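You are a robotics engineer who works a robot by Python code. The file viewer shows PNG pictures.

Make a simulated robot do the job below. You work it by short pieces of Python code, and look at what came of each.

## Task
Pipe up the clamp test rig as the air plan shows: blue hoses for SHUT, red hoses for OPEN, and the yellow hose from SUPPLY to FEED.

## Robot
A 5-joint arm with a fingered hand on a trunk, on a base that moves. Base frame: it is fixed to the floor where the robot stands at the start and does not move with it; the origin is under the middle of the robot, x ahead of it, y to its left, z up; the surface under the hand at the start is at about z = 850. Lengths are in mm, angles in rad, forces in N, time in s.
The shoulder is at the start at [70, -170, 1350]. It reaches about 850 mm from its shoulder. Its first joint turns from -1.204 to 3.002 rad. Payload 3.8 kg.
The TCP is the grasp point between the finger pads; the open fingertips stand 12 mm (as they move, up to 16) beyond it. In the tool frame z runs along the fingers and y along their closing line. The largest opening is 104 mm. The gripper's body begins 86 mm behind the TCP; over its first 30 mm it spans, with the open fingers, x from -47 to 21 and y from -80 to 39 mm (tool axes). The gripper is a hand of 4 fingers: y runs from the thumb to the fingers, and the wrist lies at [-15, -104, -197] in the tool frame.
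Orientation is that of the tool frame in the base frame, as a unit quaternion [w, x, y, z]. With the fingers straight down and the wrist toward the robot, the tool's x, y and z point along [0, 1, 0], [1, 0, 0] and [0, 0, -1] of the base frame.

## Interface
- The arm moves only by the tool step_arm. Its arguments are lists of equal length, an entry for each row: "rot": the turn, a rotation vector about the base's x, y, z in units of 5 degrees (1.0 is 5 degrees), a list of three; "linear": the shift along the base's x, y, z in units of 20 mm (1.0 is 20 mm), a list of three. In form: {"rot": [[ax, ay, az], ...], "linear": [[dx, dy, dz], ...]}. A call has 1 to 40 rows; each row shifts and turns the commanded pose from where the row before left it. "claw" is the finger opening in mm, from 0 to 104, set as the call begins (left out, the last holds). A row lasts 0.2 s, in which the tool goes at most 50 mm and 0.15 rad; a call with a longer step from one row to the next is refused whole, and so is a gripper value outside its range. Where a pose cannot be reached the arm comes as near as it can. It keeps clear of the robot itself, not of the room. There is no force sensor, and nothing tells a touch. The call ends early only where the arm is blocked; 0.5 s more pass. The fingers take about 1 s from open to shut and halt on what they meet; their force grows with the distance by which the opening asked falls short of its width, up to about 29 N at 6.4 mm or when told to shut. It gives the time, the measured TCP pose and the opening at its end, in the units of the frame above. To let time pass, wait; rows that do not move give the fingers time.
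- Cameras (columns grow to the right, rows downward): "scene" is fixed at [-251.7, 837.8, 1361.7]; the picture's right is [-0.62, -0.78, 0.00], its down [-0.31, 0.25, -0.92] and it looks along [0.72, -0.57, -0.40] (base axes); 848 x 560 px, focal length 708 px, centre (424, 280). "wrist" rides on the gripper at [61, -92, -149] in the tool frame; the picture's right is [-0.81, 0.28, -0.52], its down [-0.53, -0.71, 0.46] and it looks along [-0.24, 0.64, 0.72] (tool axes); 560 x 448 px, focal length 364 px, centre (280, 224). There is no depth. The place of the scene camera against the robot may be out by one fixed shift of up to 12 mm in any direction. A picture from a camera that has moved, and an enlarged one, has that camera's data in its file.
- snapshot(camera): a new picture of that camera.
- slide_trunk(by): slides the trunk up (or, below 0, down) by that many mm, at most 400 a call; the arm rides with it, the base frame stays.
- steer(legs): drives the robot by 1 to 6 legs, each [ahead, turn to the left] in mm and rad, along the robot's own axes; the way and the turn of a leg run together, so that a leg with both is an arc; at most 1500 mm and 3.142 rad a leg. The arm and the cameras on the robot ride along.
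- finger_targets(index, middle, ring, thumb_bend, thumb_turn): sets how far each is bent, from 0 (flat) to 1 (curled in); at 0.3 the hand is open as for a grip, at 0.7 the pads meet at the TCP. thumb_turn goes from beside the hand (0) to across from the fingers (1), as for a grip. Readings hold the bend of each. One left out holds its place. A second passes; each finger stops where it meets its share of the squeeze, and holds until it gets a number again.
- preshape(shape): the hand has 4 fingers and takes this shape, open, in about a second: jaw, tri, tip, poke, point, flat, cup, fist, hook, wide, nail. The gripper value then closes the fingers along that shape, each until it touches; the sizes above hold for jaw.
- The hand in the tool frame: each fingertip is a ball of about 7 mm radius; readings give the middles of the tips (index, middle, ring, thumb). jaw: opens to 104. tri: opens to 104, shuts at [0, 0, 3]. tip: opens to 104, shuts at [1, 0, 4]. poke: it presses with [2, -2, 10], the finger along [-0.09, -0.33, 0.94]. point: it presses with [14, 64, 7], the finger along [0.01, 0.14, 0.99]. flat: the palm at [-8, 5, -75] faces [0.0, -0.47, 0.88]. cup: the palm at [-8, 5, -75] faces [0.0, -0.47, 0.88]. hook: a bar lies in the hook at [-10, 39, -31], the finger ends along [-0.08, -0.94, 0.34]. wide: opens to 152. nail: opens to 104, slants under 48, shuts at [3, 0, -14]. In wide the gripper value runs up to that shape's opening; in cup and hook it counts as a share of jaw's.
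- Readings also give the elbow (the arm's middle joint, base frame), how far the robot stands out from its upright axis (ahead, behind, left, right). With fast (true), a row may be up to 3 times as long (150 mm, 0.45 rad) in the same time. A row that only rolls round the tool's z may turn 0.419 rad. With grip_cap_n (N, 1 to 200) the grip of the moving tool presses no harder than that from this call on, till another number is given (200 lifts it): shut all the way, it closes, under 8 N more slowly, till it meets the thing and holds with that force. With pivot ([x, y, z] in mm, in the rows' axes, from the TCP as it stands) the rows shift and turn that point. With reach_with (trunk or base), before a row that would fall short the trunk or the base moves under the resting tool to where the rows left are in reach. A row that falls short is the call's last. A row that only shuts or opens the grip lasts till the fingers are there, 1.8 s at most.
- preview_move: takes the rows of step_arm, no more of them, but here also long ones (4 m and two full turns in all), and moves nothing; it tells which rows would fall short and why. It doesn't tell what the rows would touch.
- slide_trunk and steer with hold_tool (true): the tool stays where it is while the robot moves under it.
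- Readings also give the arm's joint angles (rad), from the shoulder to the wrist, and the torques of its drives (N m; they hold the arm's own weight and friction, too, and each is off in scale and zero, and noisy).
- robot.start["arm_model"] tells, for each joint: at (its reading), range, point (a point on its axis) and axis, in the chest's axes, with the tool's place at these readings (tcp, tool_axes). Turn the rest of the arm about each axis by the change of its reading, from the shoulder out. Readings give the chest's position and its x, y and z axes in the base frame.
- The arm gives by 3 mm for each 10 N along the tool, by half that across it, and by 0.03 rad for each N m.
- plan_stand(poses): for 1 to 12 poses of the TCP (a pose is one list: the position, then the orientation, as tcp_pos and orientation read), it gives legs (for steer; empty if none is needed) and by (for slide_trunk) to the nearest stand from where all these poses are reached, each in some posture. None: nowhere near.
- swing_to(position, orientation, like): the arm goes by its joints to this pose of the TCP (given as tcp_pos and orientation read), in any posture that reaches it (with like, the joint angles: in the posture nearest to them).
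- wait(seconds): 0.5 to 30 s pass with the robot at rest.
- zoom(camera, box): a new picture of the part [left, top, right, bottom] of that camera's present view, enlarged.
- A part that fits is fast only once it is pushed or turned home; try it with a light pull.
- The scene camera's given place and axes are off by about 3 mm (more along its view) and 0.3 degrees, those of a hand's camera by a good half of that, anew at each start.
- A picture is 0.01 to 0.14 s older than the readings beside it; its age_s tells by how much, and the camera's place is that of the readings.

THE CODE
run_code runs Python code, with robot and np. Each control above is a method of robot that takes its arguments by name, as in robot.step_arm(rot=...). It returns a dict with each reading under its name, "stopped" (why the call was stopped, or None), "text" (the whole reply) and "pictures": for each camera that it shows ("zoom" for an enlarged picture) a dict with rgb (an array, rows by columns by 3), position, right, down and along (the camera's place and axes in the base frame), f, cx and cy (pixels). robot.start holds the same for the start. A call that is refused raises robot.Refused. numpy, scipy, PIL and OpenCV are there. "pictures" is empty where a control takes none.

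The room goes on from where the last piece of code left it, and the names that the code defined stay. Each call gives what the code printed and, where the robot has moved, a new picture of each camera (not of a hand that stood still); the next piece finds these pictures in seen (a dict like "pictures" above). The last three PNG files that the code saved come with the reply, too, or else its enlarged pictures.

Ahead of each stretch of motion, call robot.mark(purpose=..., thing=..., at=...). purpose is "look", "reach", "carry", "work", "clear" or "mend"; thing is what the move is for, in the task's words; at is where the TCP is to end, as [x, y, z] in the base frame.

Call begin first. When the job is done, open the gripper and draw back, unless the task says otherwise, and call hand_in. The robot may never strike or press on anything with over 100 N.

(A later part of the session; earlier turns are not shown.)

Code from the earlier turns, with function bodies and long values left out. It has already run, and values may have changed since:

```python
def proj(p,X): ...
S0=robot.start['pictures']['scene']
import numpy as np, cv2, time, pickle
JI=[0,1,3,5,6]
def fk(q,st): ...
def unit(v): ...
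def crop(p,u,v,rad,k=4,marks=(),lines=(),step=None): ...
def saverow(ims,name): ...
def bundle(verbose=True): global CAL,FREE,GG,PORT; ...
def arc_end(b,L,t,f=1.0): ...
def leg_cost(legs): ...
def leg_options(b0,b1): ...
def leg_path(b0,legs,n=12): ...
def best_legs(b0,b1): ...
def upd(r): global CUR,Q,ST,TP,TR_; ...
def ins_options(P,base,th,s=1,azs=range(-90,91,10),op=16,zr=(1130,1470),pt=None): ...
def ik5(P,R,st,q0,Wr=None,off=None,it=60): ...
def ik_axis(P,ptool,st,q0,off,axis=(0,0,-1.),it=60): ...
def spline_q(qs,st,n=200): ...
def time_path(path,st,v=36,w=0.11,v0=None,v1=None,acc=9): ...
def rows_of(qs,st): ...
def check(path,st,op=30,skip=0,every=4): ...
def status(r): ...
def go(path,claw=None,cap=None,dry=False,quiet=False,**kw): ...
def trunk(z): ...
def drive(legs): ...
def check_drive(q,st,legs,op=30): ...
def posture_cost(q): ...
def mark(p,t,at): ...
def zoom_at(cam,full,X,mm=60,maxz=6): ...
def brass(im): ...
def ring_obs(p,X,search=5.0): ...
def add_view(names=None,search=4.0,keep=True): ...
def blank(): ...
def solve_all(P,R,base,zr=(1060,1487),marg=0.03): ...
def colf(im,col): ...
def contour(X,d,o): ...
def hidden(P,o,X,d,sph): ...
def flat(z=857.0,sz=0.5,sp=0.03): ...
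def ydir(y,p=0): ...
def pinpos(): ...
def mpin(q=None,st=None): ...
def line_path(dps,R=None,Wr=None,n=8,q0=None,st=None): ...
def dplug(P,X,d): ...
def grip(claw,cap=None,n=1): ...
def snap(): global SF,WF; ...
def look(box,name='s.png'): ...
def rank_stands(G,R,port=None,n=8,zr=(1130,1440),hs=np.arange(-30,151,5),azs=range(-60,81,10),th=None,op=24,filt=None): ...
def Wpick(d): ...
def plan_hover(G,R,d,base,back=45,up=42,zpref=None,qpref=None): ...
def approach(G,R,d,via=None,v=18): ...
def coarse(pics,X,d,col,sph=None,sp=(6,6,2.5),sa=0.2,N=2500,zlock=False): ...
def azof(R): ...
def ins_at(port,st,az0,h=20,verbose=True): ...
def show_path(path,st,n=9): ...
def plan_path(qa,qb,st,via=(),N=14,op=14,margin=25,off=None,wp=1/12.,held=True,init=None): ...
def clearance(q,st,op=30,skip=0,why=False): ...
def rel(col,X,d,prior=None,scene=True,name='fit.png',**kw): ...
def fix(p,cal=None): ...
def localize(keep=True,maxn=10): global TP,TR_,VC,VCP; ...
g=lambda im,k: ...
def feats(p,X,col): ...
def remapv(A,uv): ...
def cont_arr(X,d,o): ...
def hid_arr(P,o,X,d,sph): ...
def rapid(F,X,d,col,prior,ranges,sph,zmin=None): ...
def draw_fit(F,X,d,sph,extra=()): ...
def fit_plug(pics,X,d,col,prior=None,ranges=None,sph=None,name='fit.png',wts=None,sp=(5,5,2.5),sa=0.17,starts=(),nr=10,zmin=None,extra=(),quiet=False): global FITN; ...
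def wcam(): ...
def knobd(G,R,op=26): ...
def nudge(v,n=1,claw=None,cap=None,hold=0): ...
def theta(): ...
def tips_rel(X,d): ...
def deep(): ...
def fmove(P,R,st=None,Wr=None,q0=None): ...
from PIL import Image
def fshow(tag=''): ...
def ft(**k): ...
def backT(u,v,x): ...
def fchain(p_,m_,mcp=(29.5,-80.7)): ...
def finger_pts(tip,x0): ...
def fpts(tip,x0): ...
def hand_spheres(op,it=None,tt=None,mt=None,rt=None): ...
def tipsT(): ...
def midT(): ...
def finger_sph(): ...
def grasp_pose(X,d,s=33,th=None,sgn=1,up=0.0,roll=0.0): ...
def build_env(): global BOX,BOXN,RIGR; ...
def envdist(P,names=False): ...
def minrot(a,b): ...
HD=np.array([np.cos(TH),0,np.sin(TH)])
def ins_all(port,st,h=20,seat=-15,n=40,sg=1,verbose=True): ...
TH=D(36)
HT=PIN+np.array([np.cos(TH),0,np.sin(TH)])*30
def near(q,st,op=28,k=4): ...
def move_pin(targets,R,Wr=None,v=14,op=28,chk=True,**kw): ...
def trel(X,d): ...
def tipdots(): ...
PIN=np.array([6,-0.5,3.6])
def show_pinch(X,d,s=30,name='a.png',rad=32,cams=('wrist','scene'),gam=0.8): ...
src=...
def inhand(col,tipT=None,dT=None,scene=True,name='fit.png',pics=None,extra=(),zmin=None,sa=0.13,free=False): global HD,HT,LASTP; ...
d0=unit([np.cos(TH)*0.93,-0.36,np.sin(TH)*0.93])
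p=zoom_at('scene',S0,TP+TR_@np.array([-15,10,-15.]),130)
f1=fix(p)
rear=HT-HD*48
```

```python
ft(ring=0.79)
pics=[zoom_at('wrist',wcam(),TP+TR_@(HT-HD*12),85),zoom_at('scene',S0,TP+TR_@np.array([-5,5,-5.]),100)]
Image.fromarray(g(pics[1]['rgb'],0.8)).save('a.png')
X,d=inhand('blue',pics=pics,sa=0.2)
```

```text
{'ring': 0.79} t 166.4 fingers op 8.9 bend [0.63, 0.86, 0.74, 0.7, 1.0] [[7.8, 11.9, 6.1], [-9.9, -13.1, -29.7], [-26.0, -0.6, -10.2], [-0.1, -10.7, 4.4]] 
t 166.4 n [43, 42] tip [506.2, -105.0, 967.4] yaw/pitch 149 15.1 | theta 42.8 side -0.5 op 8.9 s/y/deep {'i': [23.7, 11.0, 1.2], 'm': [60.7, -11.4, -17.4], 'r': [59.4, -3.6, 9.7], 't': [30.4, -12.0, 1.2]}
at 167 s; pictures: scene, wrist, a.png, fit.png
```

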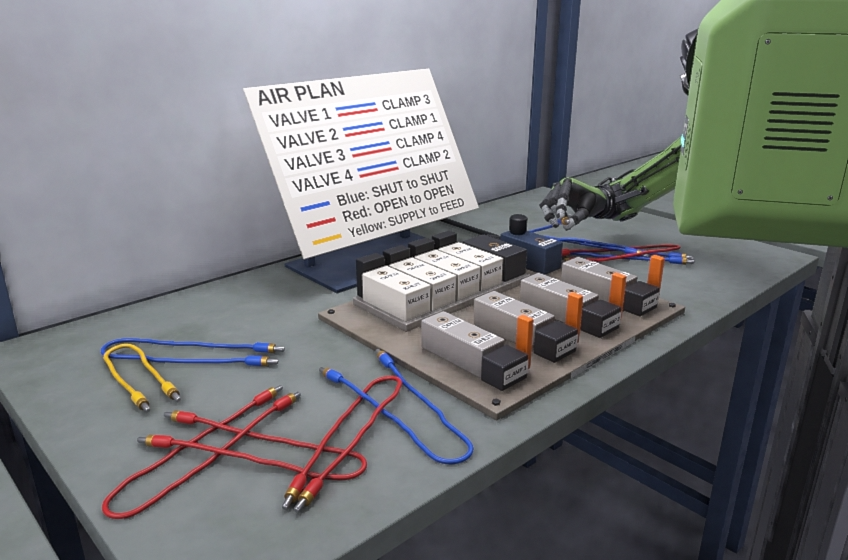

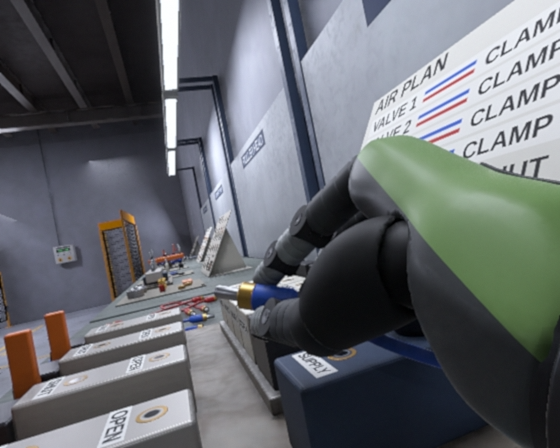

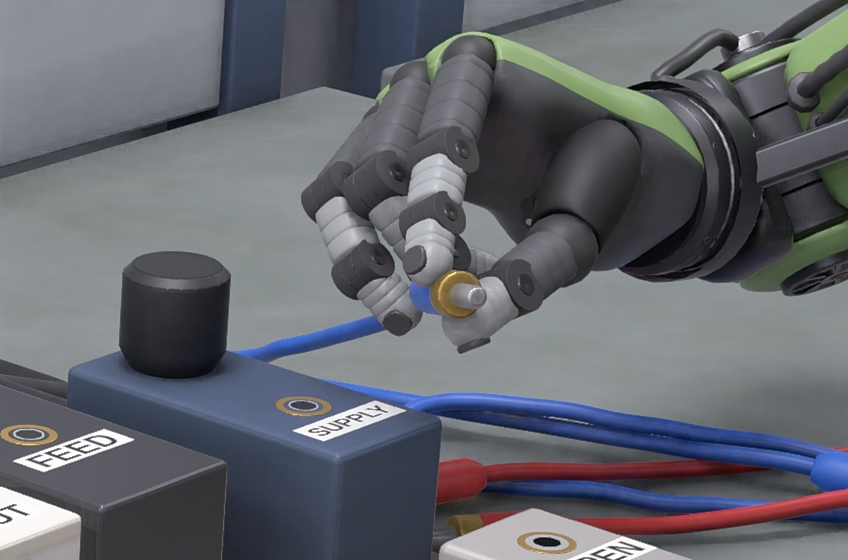

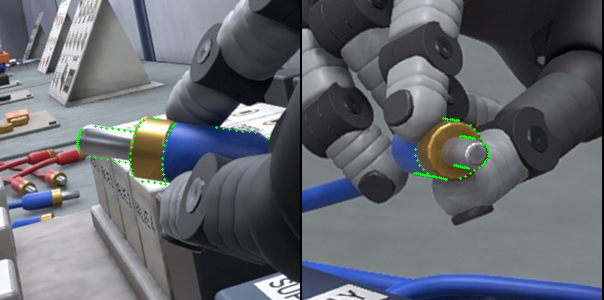

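```python
ft(ring=0.80)
X,d=inhand('blue')
T=np.array(CUR['fingertips']);RING=T[2].copy();MIDF=T[1].copy()
st=np.r_[ST[:3],1372]
sol=ins_all('V4S',st,25)
qi=min(sol,key=lambda q:abs(azof(fk(q,st)[1])+6))
path=plan_path(Q,qi,st,via=[[530,-60,1060],[550,20,1030]])
show_path(path,st)
```

```text
{'ring': 0.8} t 168.3 fingers op 8.8 bend [0.61, 0.86, 0.78, 0.69, 1.0] [[7.6, 12.6, 6.8], [-9.7, -13.6, -31.1], [-25.6, -6.6, -15.9], [0.7, -9.4, 2.4]] 
t 168.3 n [50, 44] tip [508.5, -103.0, 966.5] yaw/pitch 143 11.3 | theta 49.6 side 1.4 op 8.8 s/y/deep {'i': [22.8, 11.6, 1.1], 'm': [63.5, -12.2, -13.0], 'r': [62.0, -7.7, 9.6], 't': [31.1, -10.3, 1.1]}
 z 1372 az -27 -> -24 [-0.37  0.54  2.32 -1.12 -0.31] seat 0.0 0.0 (18.3, 'tip_', 'V4', 'self', 129, 'ua')
  tip [507.0, -104.0, 1064.0] yaw 143 pitch 11 az 117 (99.6, 'rtip', 'knob')
  tip [506.0, -82.0, 1060.0] yaw 148 pitch -1 az 118 (100.6, 'rtip', 'knob')
  tip [506.0, -60.0, 1055.0] yaw 155 pitch -14 az 120 (107.0, 'rtip', 'knob')
  tip [510.0, -37.0, 1048.0] yaw 163 pitch -27 az 120 (117.3, 'rtip', 'knob')
  tip [520.0, -12.0, 1034.0] yaw 170 pitch -41 az 111 (112.5, 'ttip', 'FEEDb')
  tip [534.0, 21.0, 1009.0] yaw 167 pitch -56 az 85 (93.3, 'ttip', 'FEEDb')
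  tip [551.0, 58.0, 975.0] yaw 140 pitch -72 az 49 (64.9, 'ttip', 'V4')
  tip [571.0, 66.0, 960.0] yaw 70 pitch -79 az 13 (52.4, 'ttip', 'V4')
  tip [559.0, 57.0, 949.0] yaw 68 pitch -90 az -27 (44.1, 'itip', 'V4')
at 168 s; pictures: scene, wrist, fit.png
```

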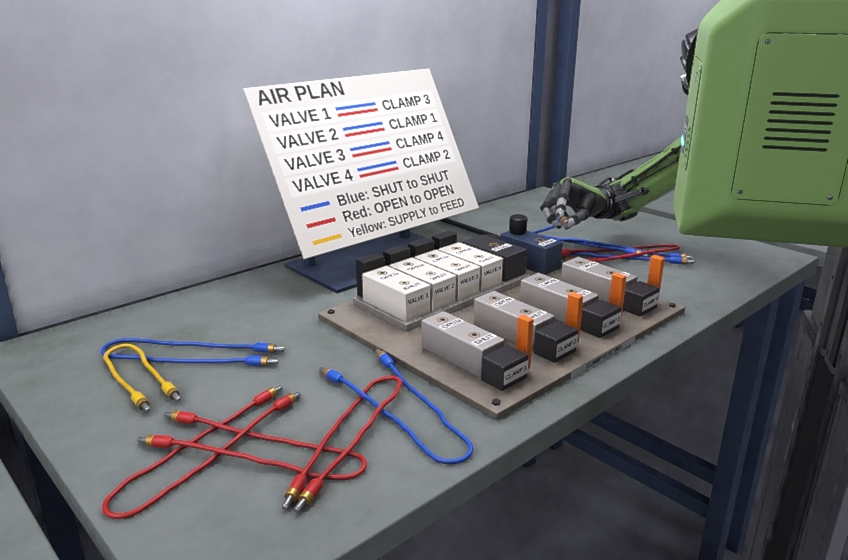

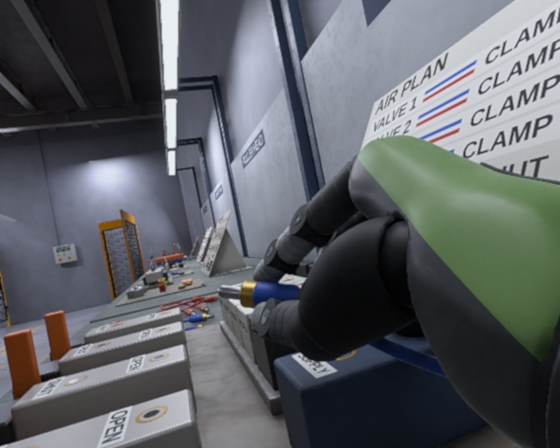

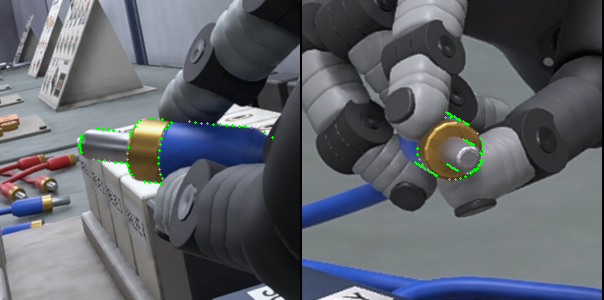

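```python
mark('carry','blue hose plug to VALVE 4 SHUT',fk(qi,st)[0])
trunk(1372)
qi,e,a=ik_axis(PORT['V4S']+[0,0,25],HD,ST,qi,HT)
path=path+(Q-path[0])*np.linspace(1,0,len(path))[:,None]+(qi-path[-1])*np.linspace(0,1,len(path))[:,None]
go(path,v=30,w=0.10);fshow()
X,d=inhand('blue',sa=0.18)
```

```text
t 170.1 stopped None tcp [533.2, -123.7, 1055.9] op 9.0 st [52.1, 63.3, 0.649, 1372.6] q [-0.52, 1.1, 0.97, 1.7, 1.65] model-meas [0.2, 1.0, 0.8] 0.2
t 177.7 stopped None tcp [558.4, 55.8, 982.9] op 9.4 st [51.7, 62.6, 0.649, 1373.0] q [-0.38, 0.55, 2.32, -1.11, -0.31] model-meas [0.9, -0.1, 0.9] 0.05
   joints allow a turn about the tool's z of : [0.0, 0.0]
   rows 37 end err [-1.6, 1.0, 1.1] [0.05, -0.09, 0.12]
 t 177.7 fingers op 9.4 bend [0.6, 0.86, 0.78, 0.69, 1.0] [[7.4, 15.2, 6.8], [-9.3, -13.4, -31.1], [-24.9, -8.4, -15.6], [0.6, -8.8, 3.8]] 
t 177.7 n [45, 46] tip [560.4, 59.4, 948.9] yaw/pitch 120 -88.6 | theta 48.4 side 2.1 op 9.4 s/y/deep {'i': [23.5, 11.3, -0.5], 'm': [64.0, -14.0, -16.6], 'r': [62.5, -11.9, 5.8], 't': [31.1, -12.6, -0.5]}
at 178 s; pictures: scene, wrist, fit.png
```

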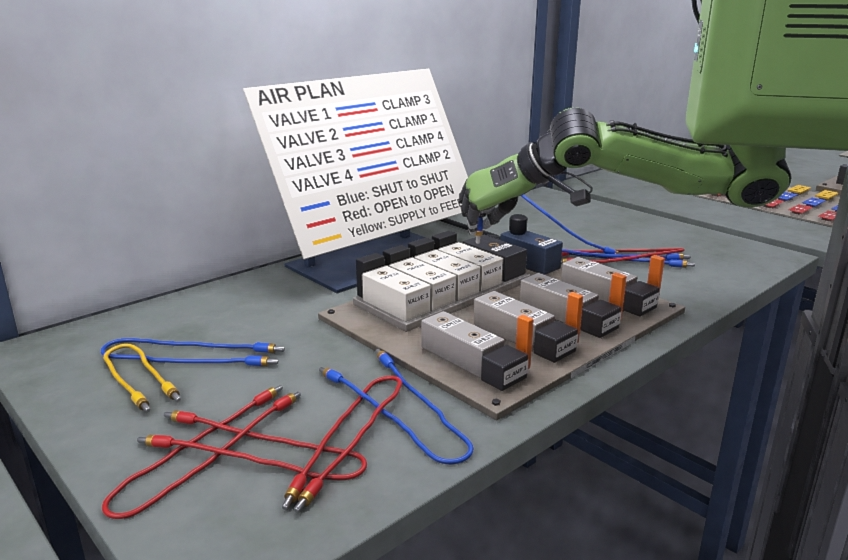

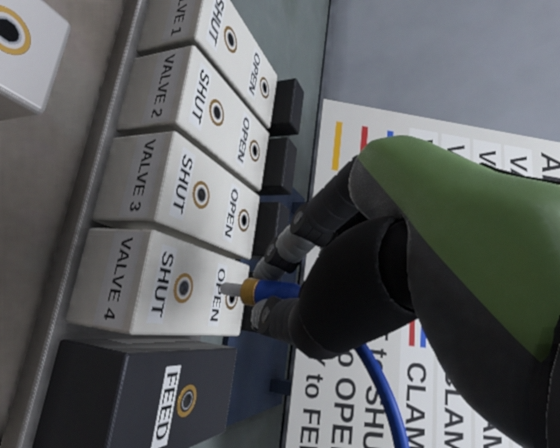

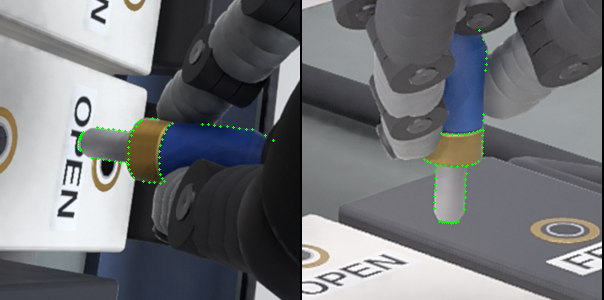

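```python
src='''
def pin_to(p,P,search=4.0):
    """the picture's camera, shifted so that the port P lies where the picture shows its ring"""
    f=dict(fix(p));o=ring_obs(p,P,search)
    if o is None or o[4]>0.3 or abs(o[3]-7.4)>0.7: return f,None
    z=(P-f['position'])@f['along'];e=(np.array(o[0])-proj(f,P))*z/f['f'];sh=-(f['right']*e[0]+f['down']*e[1])
    f['position']=f['position']+sh;return f,sh
SHW=np.zeros(3);SHS=np.zeros(3)
def align(port,col,scene=True,name='fit.png',sa=0.1,ref=None):
    """the held plug against the port; MT, MD: its tip and axis in the model's tool frame"""
    global MT,MD,SHW,SHS
    P=PORT[port];X=TP+TR_@HT;c=(P+X+[0,0,25])/2;mm=max(80,np.linalg.norm(X-P)+65)
    pw=zoom_at('wrist',wcam(),c,mm);ps=zoom_at('scene',S0,c,mm) if scene else None;pics=[];out=[]
    for p,kd in ((pw,'w'),(ps,'s')):
        if p is None: continue
        sh=None
        for n in [port]+list(ref or []):
            f,sh=pin_to(p,PORT[n])
            if sh is not None: break
        if sh is None:
            if kd=='s': f['position']=f['position']+SHS
        elif kd=='s': SHS=sh
        else: SHW=sh
        pics.append(f);out.append(None if sh is None else sh.round(1).tolist())
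    an=np.linspace(0,2*np.pi,24);ring=P+7.4*np.c_[np.cos(an),np.sin(an),0*an]
    X,d=inhand(col,pics=pics,name=name,extra=[ring],zmin=P[2],sa=sa)
    t,R,_,_=fk(Q,ST);MT=R.T@(X-t);MD=R.T@d;k=(P[2]-X[2])/d[2]
    print('   cam shifts',out,'tip-port',(X-P).round(2).tolist(),'tilt',np.degrees(d[:2]).round(1).tolist())
    return X,d
def tip_path(port,hs,dxy=(0,0),axis=(0,0,-1.),n=4):
    P=PORT[port]+[dxy[0],dxy[1],0];qs=[Q];h0=(fk(Q,ST)[0]+fk(Q,ST)[1]@MT)[2]-P[2]
    for h in hs:
        q,e,a=ik_axis(P+[0,0,h],MD,ST,qs[-1],MT,axis);qs.append(q)
        if e>0.2 or a>0.3: print('tip_path off',h,round(e,1),round(a,1))
    return spline_q(qs,ST)
def torq(): return np.array(CUR['joint torques'])[JI]
'''
open('lib34.py','w').write(src);exec(src)
X,d=align('V4S','blue')
path=tip_path('V4S',[14,9,4]);check(path,ST,9,2)
mark('carry','blue hose plug to VALVE 4 SHUT',fk(path[-1],ST)[0])
go(path,v=8,acc=4,v1=3);print(torq())
X,d=align('V4S','blue',ref=['V3S'])
```

```text
t 177.7 n [47, 51] tip [560.6, 59.2, 948.7] yaw/pitch 131 -88.4 | theta 48.1 side 2.0 op 9.4 s/y/deep {'i': [23.7, 11.4, -1.0], 'm': [64.0, -14.0, -17.3], 'r': [62.7, -11.8, 5.2], 't': [31.3, -12.5, -1.0]}
   cam shifts [[0.1, -0.3, 0.1], [-0.0, 0.0, -0.1]] tip-port [1.23, 2.3, 24.35] tilt [-1.1, 1.2]
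path: min clear (38.9, 'tip_', 'V4') at 1.0 self 136 z 964.0 984.0 len 21.0
t 179.5 stopped None tcp [558.9, 54.8, 961.5] op 9.4 st [51.7, 62.7, 0.649, 1373.0] q [-0.41, 0.54, 2.27, -1.0, -0.37] model-meas [-1.0, -1.0, 1.7] 0.13
   joints allow a turn about the tool's z of : [0.0, 0.0]
   rows 6 end err [2.2, 0.7, -1.1] [-0.18, 0.32, -0.37]
[0.37 7.15 5.51 0.42 0.07]
t 179.5 n [60, 48] tip [559.6, 57.0, 928.1] yaw/pitch 158 -89.8 | theta 48.1 side 2.2 op 9.4 s/y/deep {'i': [22.8, 12.5, 0.7], 'm': [63.3, -12.6, -15.5], 'r': [62.0, -10.5, 6.9], 't': [30.5, -11.4, 0.7]}
   cam shifts [[0.7, -0.6, 0.9], [-0.0, 0.0, -0.1]] tip-port [0.13, 0.05, 3.68] tilt [-0.2, 0.1]
at 180 s; pictures: scene, wrist, fit.png
```

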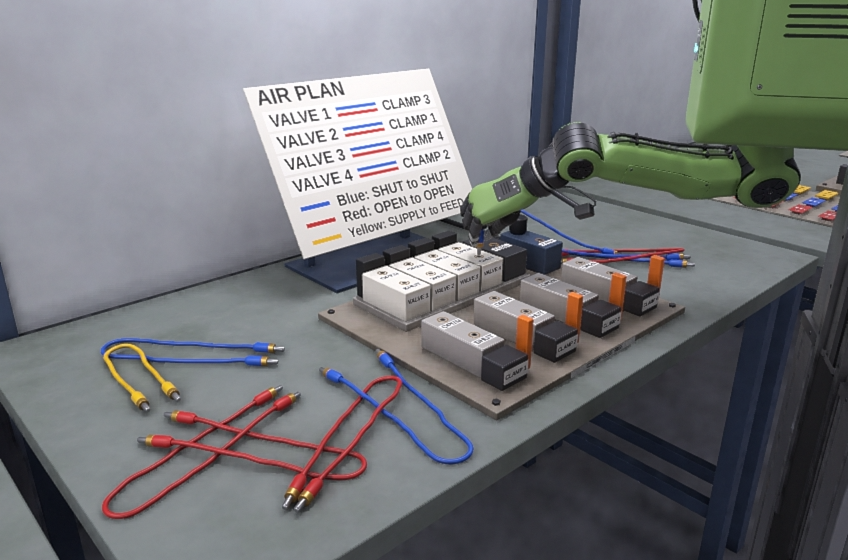

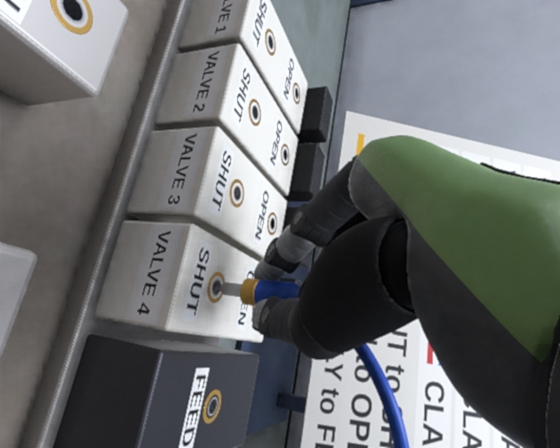

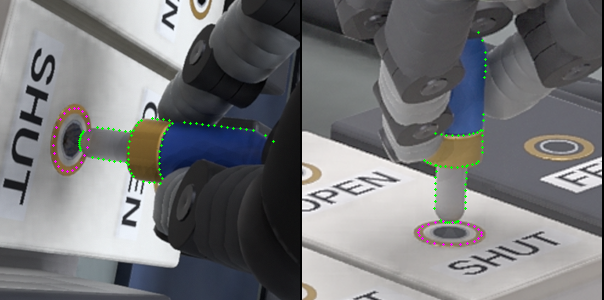

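```python
path=tip_path('V4S',[0,-4.5,-9]);mark('work','blue hose plug into VALVE 4 SHUT',fk(path[-1],ST)[0]+[0,0,-6])
go(path,v=4,acc=3,v1=3);print(torq())
X,d=align('V4S','blue',ref=['V3S'])
```

```text
t 181.1 stopped None tcp [552.9, 54.5, 949.8] op 1.4 st [49.1, 64.0, 0.649, 1372.2] q [-0.44, 0.53, 2.24, -0.93, -0.39] model-meas [-1.2, -0.2, -0.2] 0.08
   joints allow a turn about the tool's z of : [0.0, 0.0]
   rows 5 end err [-5.8, -0.3, 1.0] [0.05, 0.11, 0.31]
[ 2.02  8.52  5.74  1.2  -0.23]
t 181.1 n [14, 14] tip [560.2, 57.0, 916.9] yaw/pitch 41 -84.3 | theta 50.9 side 7.1 op 1.4 s/y/deep {'i': [21.0, 9.7, -8.4], 'm': [64.1, -14.3, -14.0], 'r': [61.6, -4.6, 5.3], 't': [29.7, -4.4, -8.4]}
   cam shifts [[-0.4, 0.7, -0.2], [-0.0, 0.0, -0.1]] tip-port [0.82, 0.07, -7.51] tilt [4.3, 3.7]
at 183 s; pictures: scene, wrist, fit.png
```

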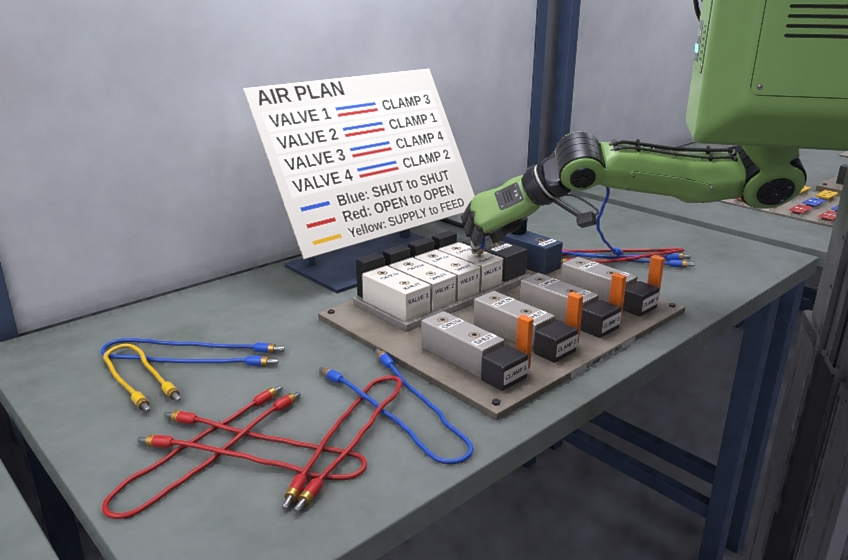

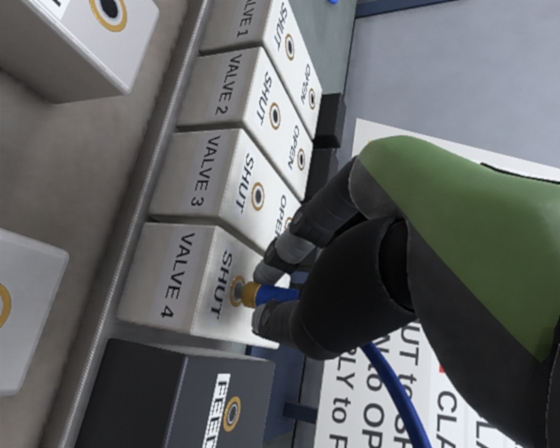

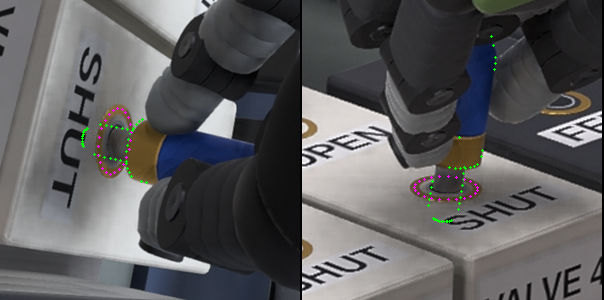

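```python
def force(t1,t0,q=None,off=None):
    t,R,pts,ax=fk(Q if q is None else q,ST);p_=t+R@(PIN if off is None else off);J=np.cross(ax,p_-pts)/1000;w=np.array([1,1,1.5,5,8.])
    F=np.linalg.lstsq(J*w[:,None],-(np.array(t1)-t0)*w,rcond=None)[0];return F.round(1),((np.array(t1)-t0)+J@F).round(2)
print(force(torq(),np.array([0.37,7.15,5.51,0.42,0.07])))
print(CUR['text']);fshow()
pw=zoom_at('wrist',wcam(),PORT['V4S']+[0,0,15],70);ps=zoom_at('scene',S0,PORT['V4S']+[0,0,25],90)
saverow([g(pw['rgb'],0.8),g(ps['rgb'],0.8)[:,150:700]],'a.png')
```

```text
(array([-6.5, -0.3, -1.4]), array([-1.09, -0.05, -0.08,  0.11, -0.1 ]))
t: 181.1
tcp_pos: [552.9, 54.5, 949.8]
orientation: [0.349, 0.155, 0.921, -0.079]
opening: 1.4
shape: fingers
bend: [0.6, 0.86, 0.78, 0.74, 1.0]
fingertips: [[8.8, 14.2, 6.8], [-9.6, -14.0, -29.8], [-24.4, -6.7, -15.6], [5.9, -0.8, 0.2]]
joint angles: [-0.438, 0.527, 0.0, 2.236, 0.0, -0.934, -0.393]
joint torques: [2.02, 8.52, -0.49, 5.74, -0.19, 1.2, -0.23]
elbow: [230.3, -222.8, 1093.7]
joints allow a turn about the tool's z of: [0.0, 0.0]
trunk travel left (down, up): [-825.0, 115.0]
robot x, y, heading: [49.5, 60.1, 0.646]
stands out: [434.0, 272.0, 309.0, 411.0]
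chest position: [49.1, 64.0, 1372.2]
chest axes: [[0.7966, 0.6045, 0.0009], [-0.6045, 0.7966, -0.0013], [-0.0015, 0.0005, 1.0]]
 t 181.1 fingers op 1.4 bend [0.6, 0.86, 0.78, 0.74, 1.0] [[8.8, 14.2, 6.8], [-9.6, -14.0, -29.8], [-24.4, -6.7, -15.6], [5.9, -0.8, 0.2]]
at 183 s; pictures: a.png
```

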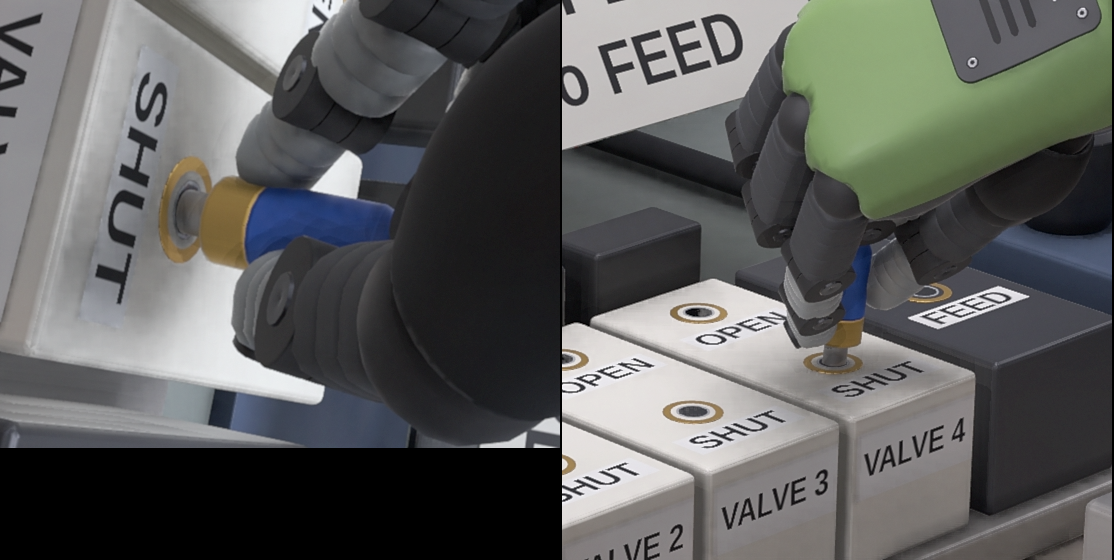

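```python
r=upd(robot.wait(seconds=0.5));status(r);fshow();print(torq(),force(torq(),np.array([0.37,7.15,5.51,0.42,0.07])),CUR['chest axes'])
X,d=align('V4S','blue',ref=['V3S'])
pw=zoom_at('wrist',wcam(),PORT['V4S']+[0,0,15],70);ps=zoom_at('scene',S0,PORT['V4S']+[0,0,25],90)
saverow([g(pw['rgb'],0.8),g(ps['rgb'],0.8)[:,150:700]],'a.png')
```

```text
t 183.6 stopped None tcp [555.2, 54.7, 949.9] op 9.6 st [50.9, 64.2, 0.649, 1371.1] q [-0.44, 0.53, 2.23, -0.93, -0.39] model-meas [0.0, 0.6, -1.4] 0.17
 t 183.6 fingers op 9.6 bend [0.61, 0.87, 0.78, 0.69, 1.0] [[8.8, 14.2, 6.8], [-9.6, -13.9, -32.4], [-25.7, -7.8, -16.9], [1.3, -10.3, 3.2]] 
[ 0.99  8.34  5.47  0.53 -0.09] (array([-2.8,  1.6, -1.3]), array([-0.38,  0.19, -0.03,  0.04, -0.01])) [[0.7966, 0.6045, 0.0001], [-0.6045, 0.7966, -0.0004], [-0.0003, 0.0002, 1.0]]
t 183.6 n [35, 20] tip [559.0, 57.9, 916.5] yaw/pitch 88 -84.1 | theta 46.1 side 7.4 op 9.6 s/y/deep {'i': [20.8, 12.2, -3.7], 'm': [65.1, -8.5, -20.2], 'r': [64.3, -5.3, 2.7], 't': [31.7, -11.3, -3.7]}
   cam shifts [[0.2, 0.2, 0.6], [-0.0, 0.0, -0.1]] tip-port [-0.43, 0.98, -7.88] tilt [0.3, 5.9]
at 184 s; pictures: scene, wrist, fit.png, a.png
```

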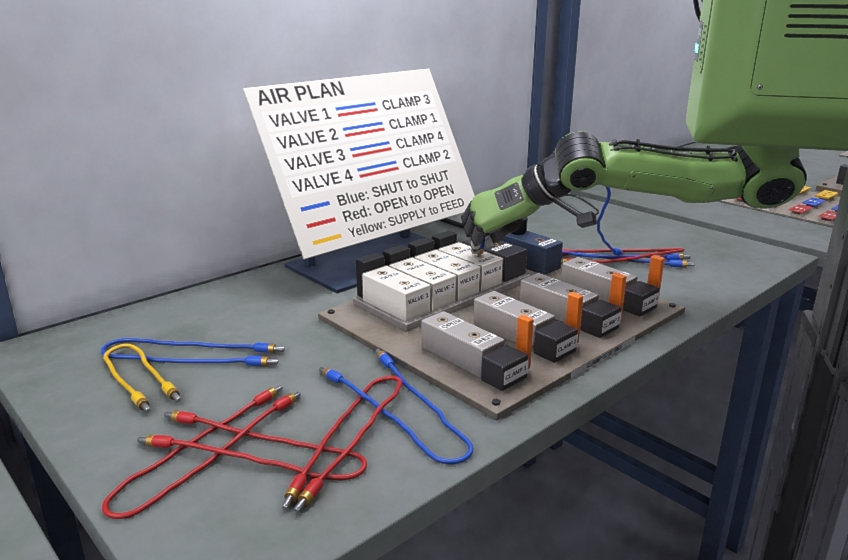

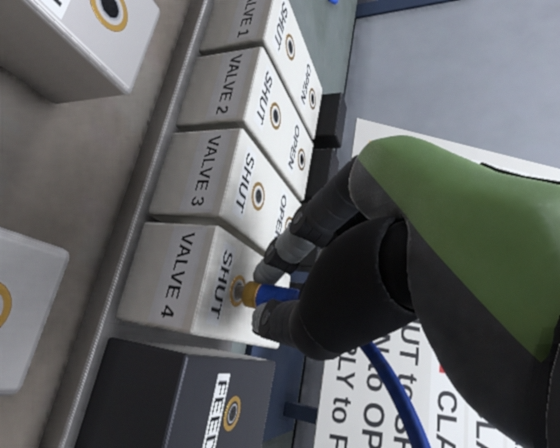

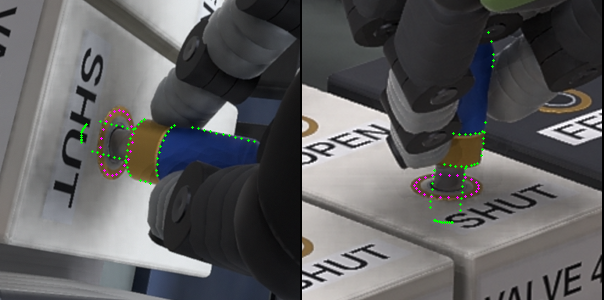

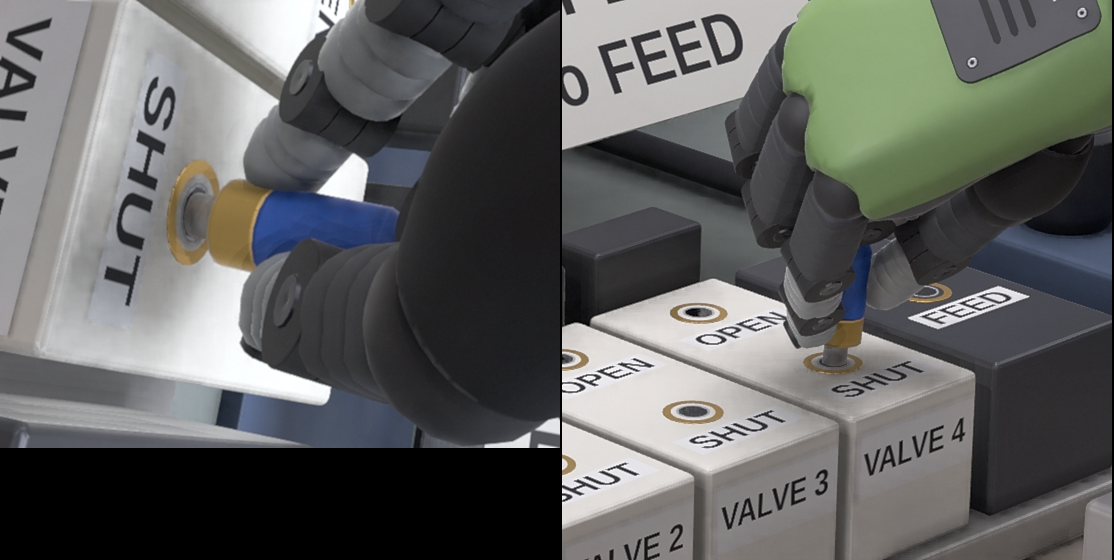

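```python
mark('mend','blue hose plug in VALVE 4 SHUT',TP)
ft(index=0.61,thumb_bend=0.62);status(CUR);T0_=torq();print(T0_)
X,d=align('V4S','blue',ref=['V3S'])
pw=zoom_at('wrist',wcam(),PORT['V4S']+[0,0,15],70);ps=zoom_at('scene',S0,PORT['V4S']+[0,0,25],90)
saverow([g(pw['rgb'],0.8),g(ps['rgb'],0.8)[:,150:700]],'a.png')
```

```text
{'index': 0.61, 'thumb_bend': 0.62} t 184.7 fingers op 22.8 bend [0.61, 0.87, 0.78, 0.6, 1.0] [[5.9, 19.1, 4.4], [-9.2, -14.6, -31.7], [-25.0, -8.8, -16.9], [0.1, -18.3, 1.9]] 
t 184.7 stopped None tcp [557.8, 53.0, 949.8] op 22.8 st [50.3, 63.1, 0.649, 1371.6] q [-0.43, 0.53, 2.23, -0.93, -0.39] model-meas [-2.0, -0.1, -1.6] 0.22
[1.63 8.1  6.44 1.   0.03]
t 184.7 n [33, 52] tip [559.4, 57.3, 916.9] yaw/pitch 74 -83.1 | theta 47.5 side 8.9 op 22.8 s/y/deep {'i': [23.1, 17.2, -0.4], 'm': [64.7, -9.4, -15.6], 'r': [63.6, -5.3, 6.4], 't': [34.6, -19.0, -0.4]}
   cam shifts [[0.4, -0.4, 0.5], [-0.0, 0.0, -0.1]] tip-port [-0.01, 0.38, -7.51] tilt [1.9, 6.6]
at 185 s; pictures: scene, wrist, fit.png, a.png
```

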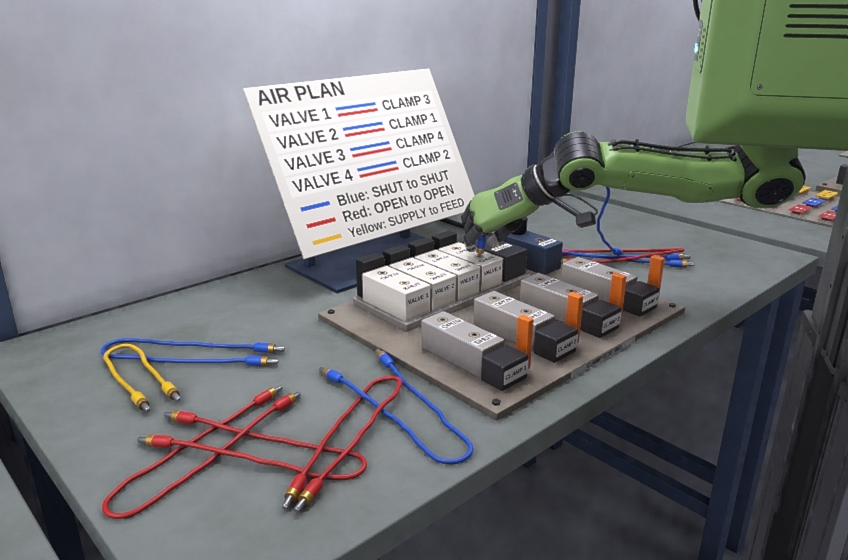

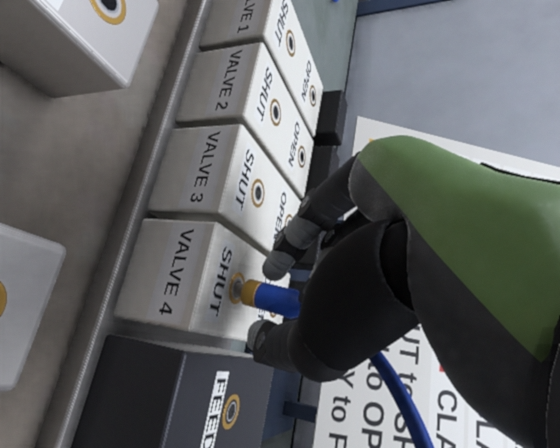

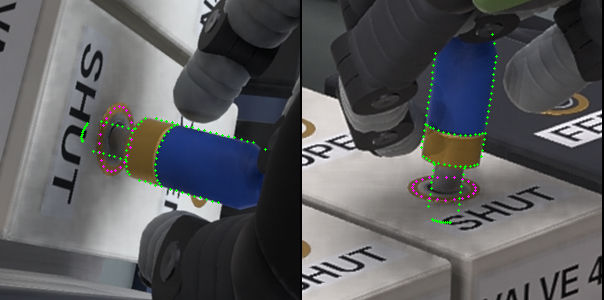

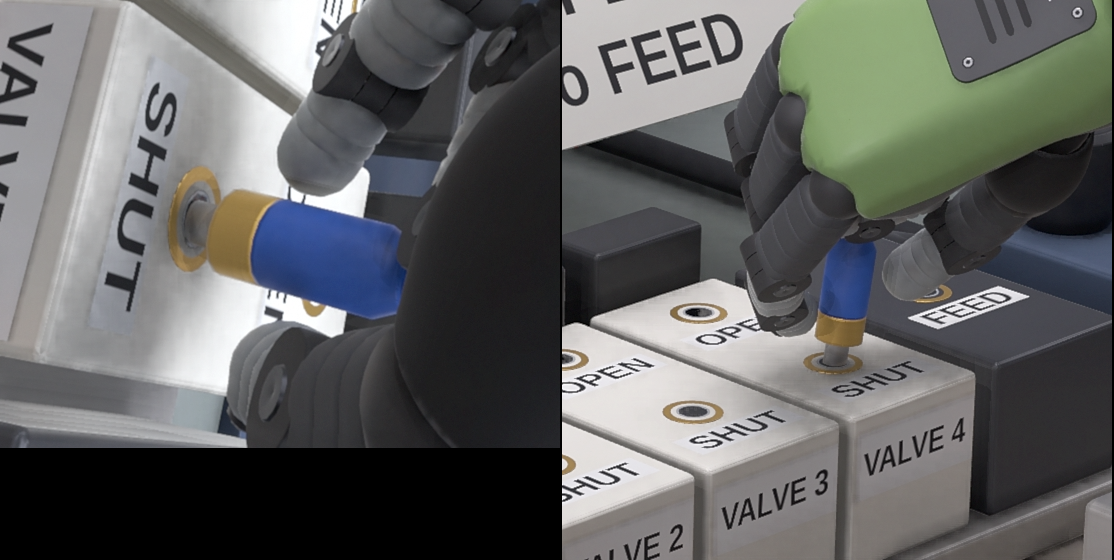

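```python
ft(index=0.7,thumb_bend=0.69);status(CUR);print(torq())
X,d=align('V4S','blue',ref=['V3S'])
print('mid - port',(TP+TR_@midT()-PORT['V4S']).round(1))
```

```text
{'index': 0.7, 'thumb_bend': 0.69} t 186.1 fingers op 9.7 bend [0.61, 0.86, 0.78, 0.7, 1.0] [[8.4, 13.7, 6.1], [-9.0, -13.7, -31.3], [-25.0, -7.8, -16.8], [1.0, -11.9, 3.9]] 
t 186.1 stopped None tcp [557.5, 54.7, 950.8] op 9.7 st [51.9, 63.6, 0.649, 1373.8] q [-0.43, 0.53, 2.23, -0.93, -0.39] model-meas [-0.2, 0.2, 1.3] 0.12
[-0.54  7.92  5.26  0.33  0.04]
t 186.1 n [38, 29] tip [558.7, 58.1, 916.8] yaw/pitch 97 -83.5 | theta 44.9 side 7.5 op 9.7 s/y/deep {'i': [22.2, 12.4, -1.5], 'm': [64.2, -7.3, -18.8], 'r': [64.5, -4.6, 3.4], 't': [32.3, -12.3, -1.5]}
   cam shifts [[1.0, -1.5, 0.6], [-0.0, 0.0, -0.0]] tip-port [-0.7, 1.17, -7.59] tilt [-0.8, 6.4]
mid - port [-1.8 -1.5 19.5]
at 186 s; pictures: scene, wrist, fit.png
```

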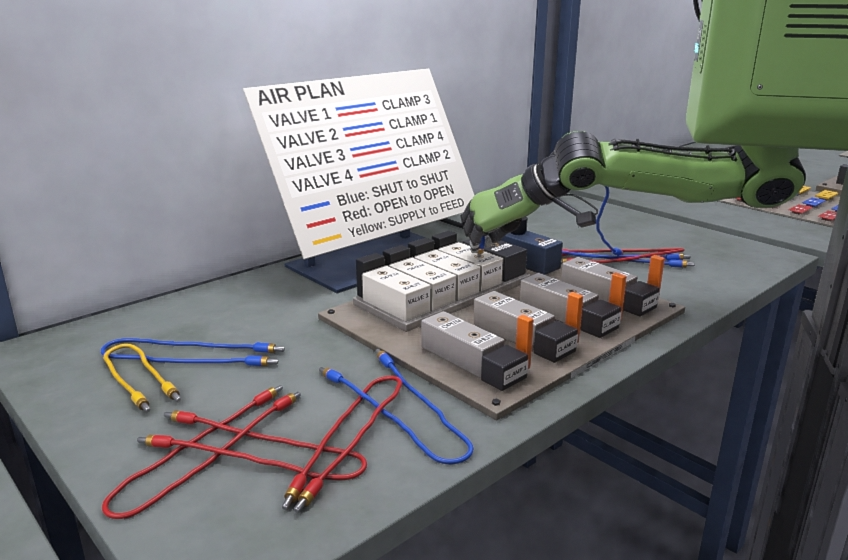

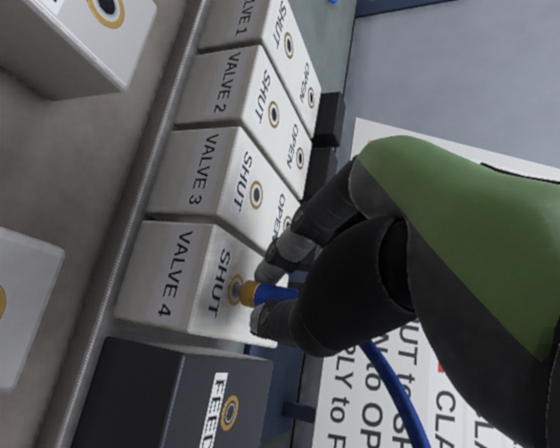

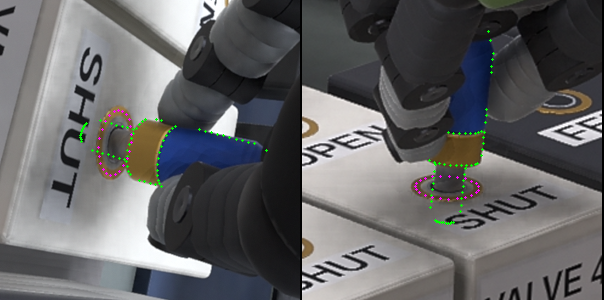

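```python
path=tip_path('V4S',[-8,-12,-16.5]);print(near(path[-1],ST,9.5),azof(fk(path[0],ST)[1]),azof(fk(path[-1],ST)[1]))
mark('work','blue hose plug into VALVE 4 SHUT',fk(path[-1],ST)[0])
go(path,v=4,acc=3,v1=3);print(torq());fshow()
X,d=align('V4S','blue',ref=['V3S'])
pw=zoom_at('wrist',wcam(),PORT['V4S']+[0,0,15],70);ps=zoom_at('scene',S0,PORT['V4S']+[0,0,25],90)
saverow([g(pw['rgb'],0.8),g(ps['rgb'],0.8)[:,150:700]],'a.png')
```

```text
[('itip', 'V4', 3.5), ('ttip', 'V4', 6.3), ('idip', 'V4', 9.5), ('tip_', 'V4', 20.1)] -21.927558152993313 -23.89598886102216
t 189.7 stopped None tcp [556.9, 58.1, 944.7] op 10.1 st [49.4, 62.7, 0.649, 1372.4] q [-0.4, 0.46, 2.22, -0.98, -0.59] model-meas [-2.3, -0.7, 0.4] 0.11
   joints allow a turn about the tool's z of : [0.0, 0.0]
   rows 15 end err [-0.8, 0.7, 2.7] [-0.09, -0.12, -0.11]
[-2.61  4.39  1.45 -0.48  0.26]
 t 189.7 fingers op 10.1 bend [0.62, 0.87, 0.78, 0.69, 1.0] [[7.3, 13.7, 6.0], [-10.3, -13.4, -32.4], [-25.0, -7.8, -16.8], [0.1, -11.1, 3.7]] 
t 189.7 n [33, 17] tip [559.4, 57.6, 914.5] yaw/pitch 14 -88.9 | theta 45.7 side 8.2 op 10.1 s/y/deep {'i': [19.0, 12.6, -1.2], 'm': [62.3, -6.1, -18.4], 'r': [60.6, -4.0, 3.6], 't': [29.2, -11.2, -1.2]}
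   cam shifts [[0.8, -0.3, 1.4], [-0.0, 0.0, -0.0]] tip-port [-0.03, 0.64, -9.94] tilt [1.1, 0.3]
at 190 s; pictures: scene, wrist, fit.png, a.png
```

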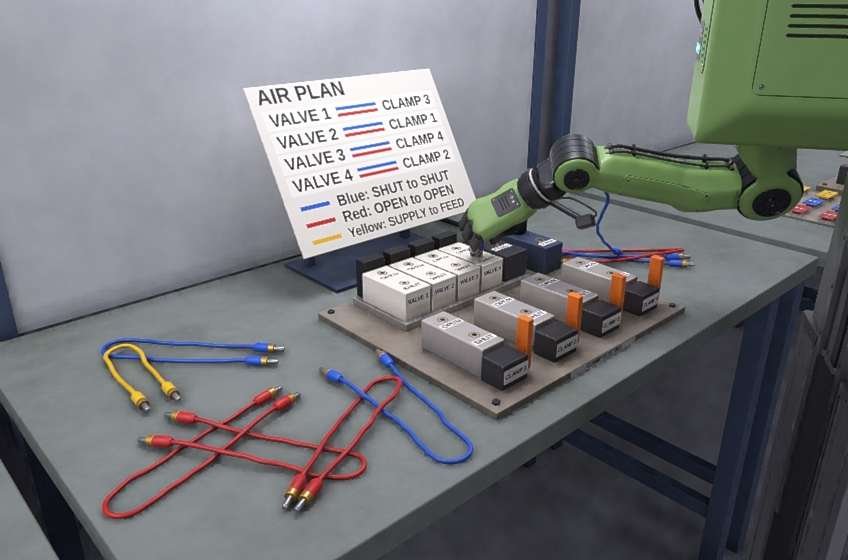

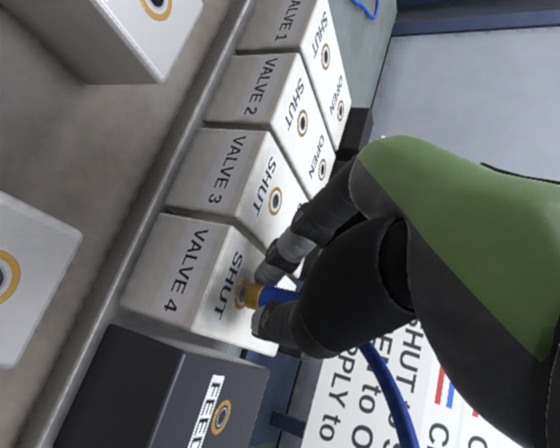

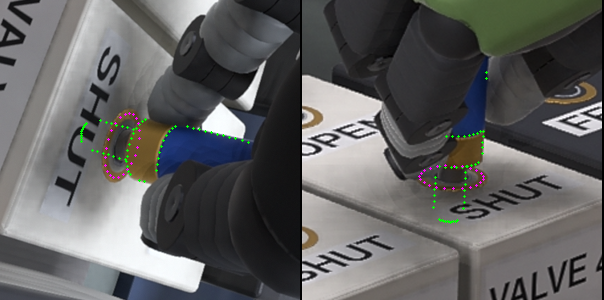

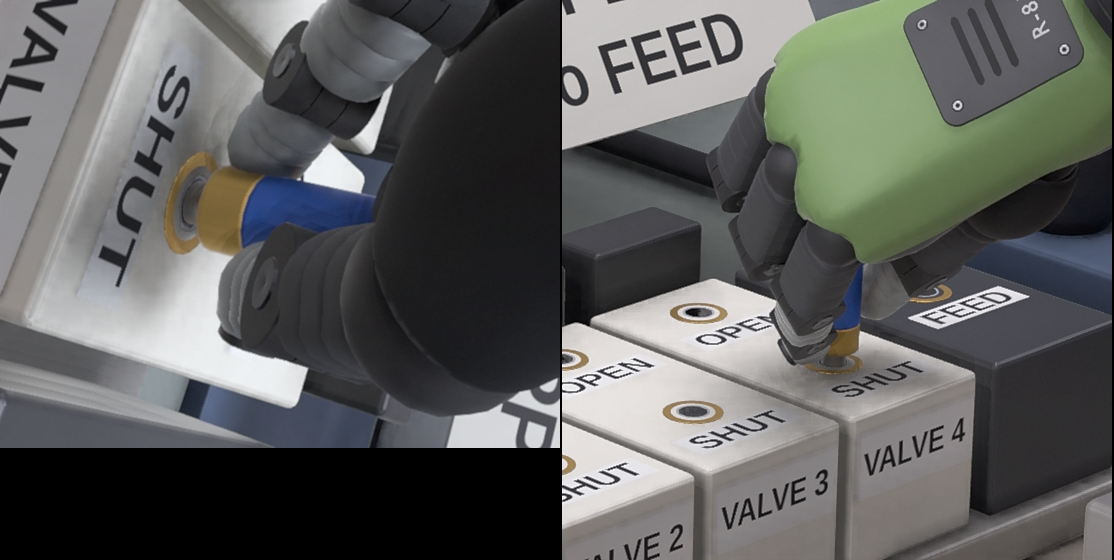

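```python
print(force(torq(),np.array([0.3,7.9,5.6,0.5,0.04])))
T=np.array(CUR['fingertips'])@TR_.T+TP;print((T-PORT['V4S']).round(1))
ps=zoom_at('scene',S0,PORT['V4S']+[0,0,10],60);f=fix(ps);uv=proj(f,PORT['V4S']+[0,0,10])
pw=zoom_at('wrist',wcam(),PORT['V4S']+[0,0,8],42)
saverow([g(pw['rgb'],0.8),g(crop(ps,uv[0],uv[1],90,3.2),0.8)],'a.png')
```

```text
(array([-0.3, -3.3, 13.1]), array([ 0.41, -1.28,  0.01, -0.04, -0.11]))
[[  0.1  13.2   9.2]
 [-20.3  -3.2  51.9]
 [  1.8  -4.1  50.7]
 [ -3.3 -10.4  19.1]]
at 190 s; pictures: a.png
```

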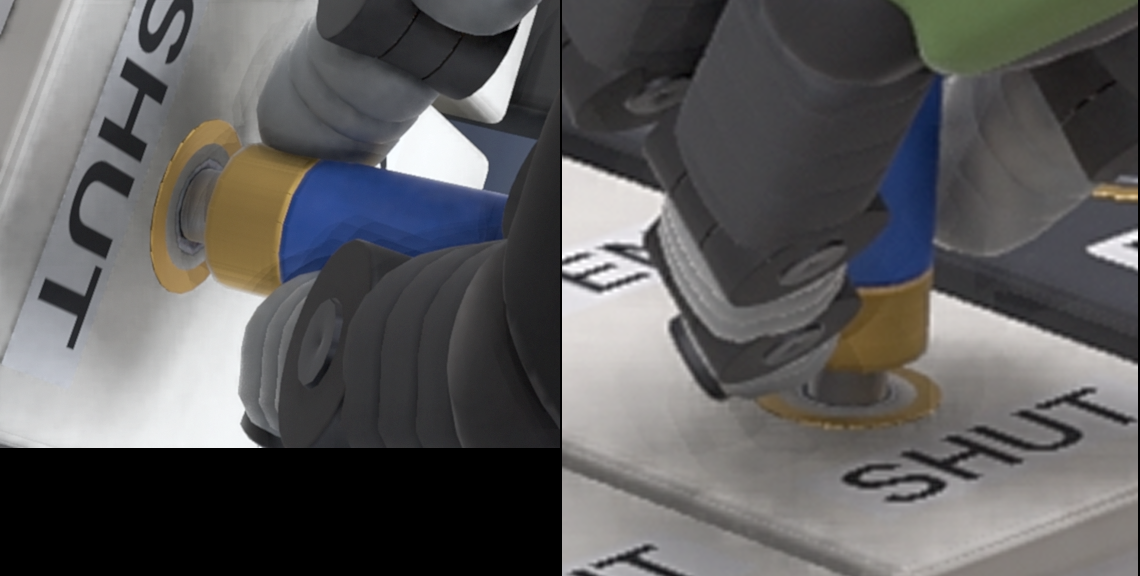

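```python
src='''
def vmove(dz,v=4,dxy=(0,0)):
    """straight along the upright, the held plug's axis kept as it is"""
    t,R,_,_=fk(Q,ST);X0=t+R@MT;ax=R@MD;qs=[Q]
    for f_ in (1/3,2/3,1): qs.append(ik_axis(X0+np.array([dxy[0],dxy[1],dz])*f_,MD,ST,qs[-1],MT,ax)[0])
    go(spline_q(qs,ST),v=v,acc=3,v1=3,quiet=True);print('t',CUR['t'],'tcp',TP.round(1).tolist(),'op',CUR['opening'],'torq',torq(),'F',force(torq(),TREF)[0])
'''
open('lib35.py','w').write(src);exec(src);TREF=np.array([0.3,7.9,5.6,0.5,0.04])
vmove(7);fshow()
X,d=align('V4S','blue',ref=['V3S'])
```

```text
t 191.1 tcp [556.1, 58.2, 947.5] op 10.6 torq [ 1.65  6.98  6.1   0.8  -0.09] F [-1.2 -0.8 -0.9]
 t 191.1 fingers op 10.6 bend [0.61, 0.87, 0.78, 0.7, 1.0] [[8.0, 14.0, 7.5], [-10.3, -13.4, -32.4], [-25.0, -7.8, -16.8], [0.4, -10.8, 4.1]] 
t 191.1 n [34, 16] tip [559.3, 57.8, 914.5] yaw/pitch 68 -88.2 | theta 45.1 side 9.6 op 10.6 s/y/deep {'i': [19.8, 12.8, -1.9], 'm': [65.0, -5.2, -19.5], 'r': [63.4, -2.6, 2.4], 't': [31.6, -10.5, -1.9]}
   cam shifts [[0.8, -0.1, 1.4], [0.0, 0.0, -0.0]] tip-port [-0.08, 0.85, -9.86] tilt [0.7, 1.7]
at 191 s; pictures: scene, wrist, fit.png
```

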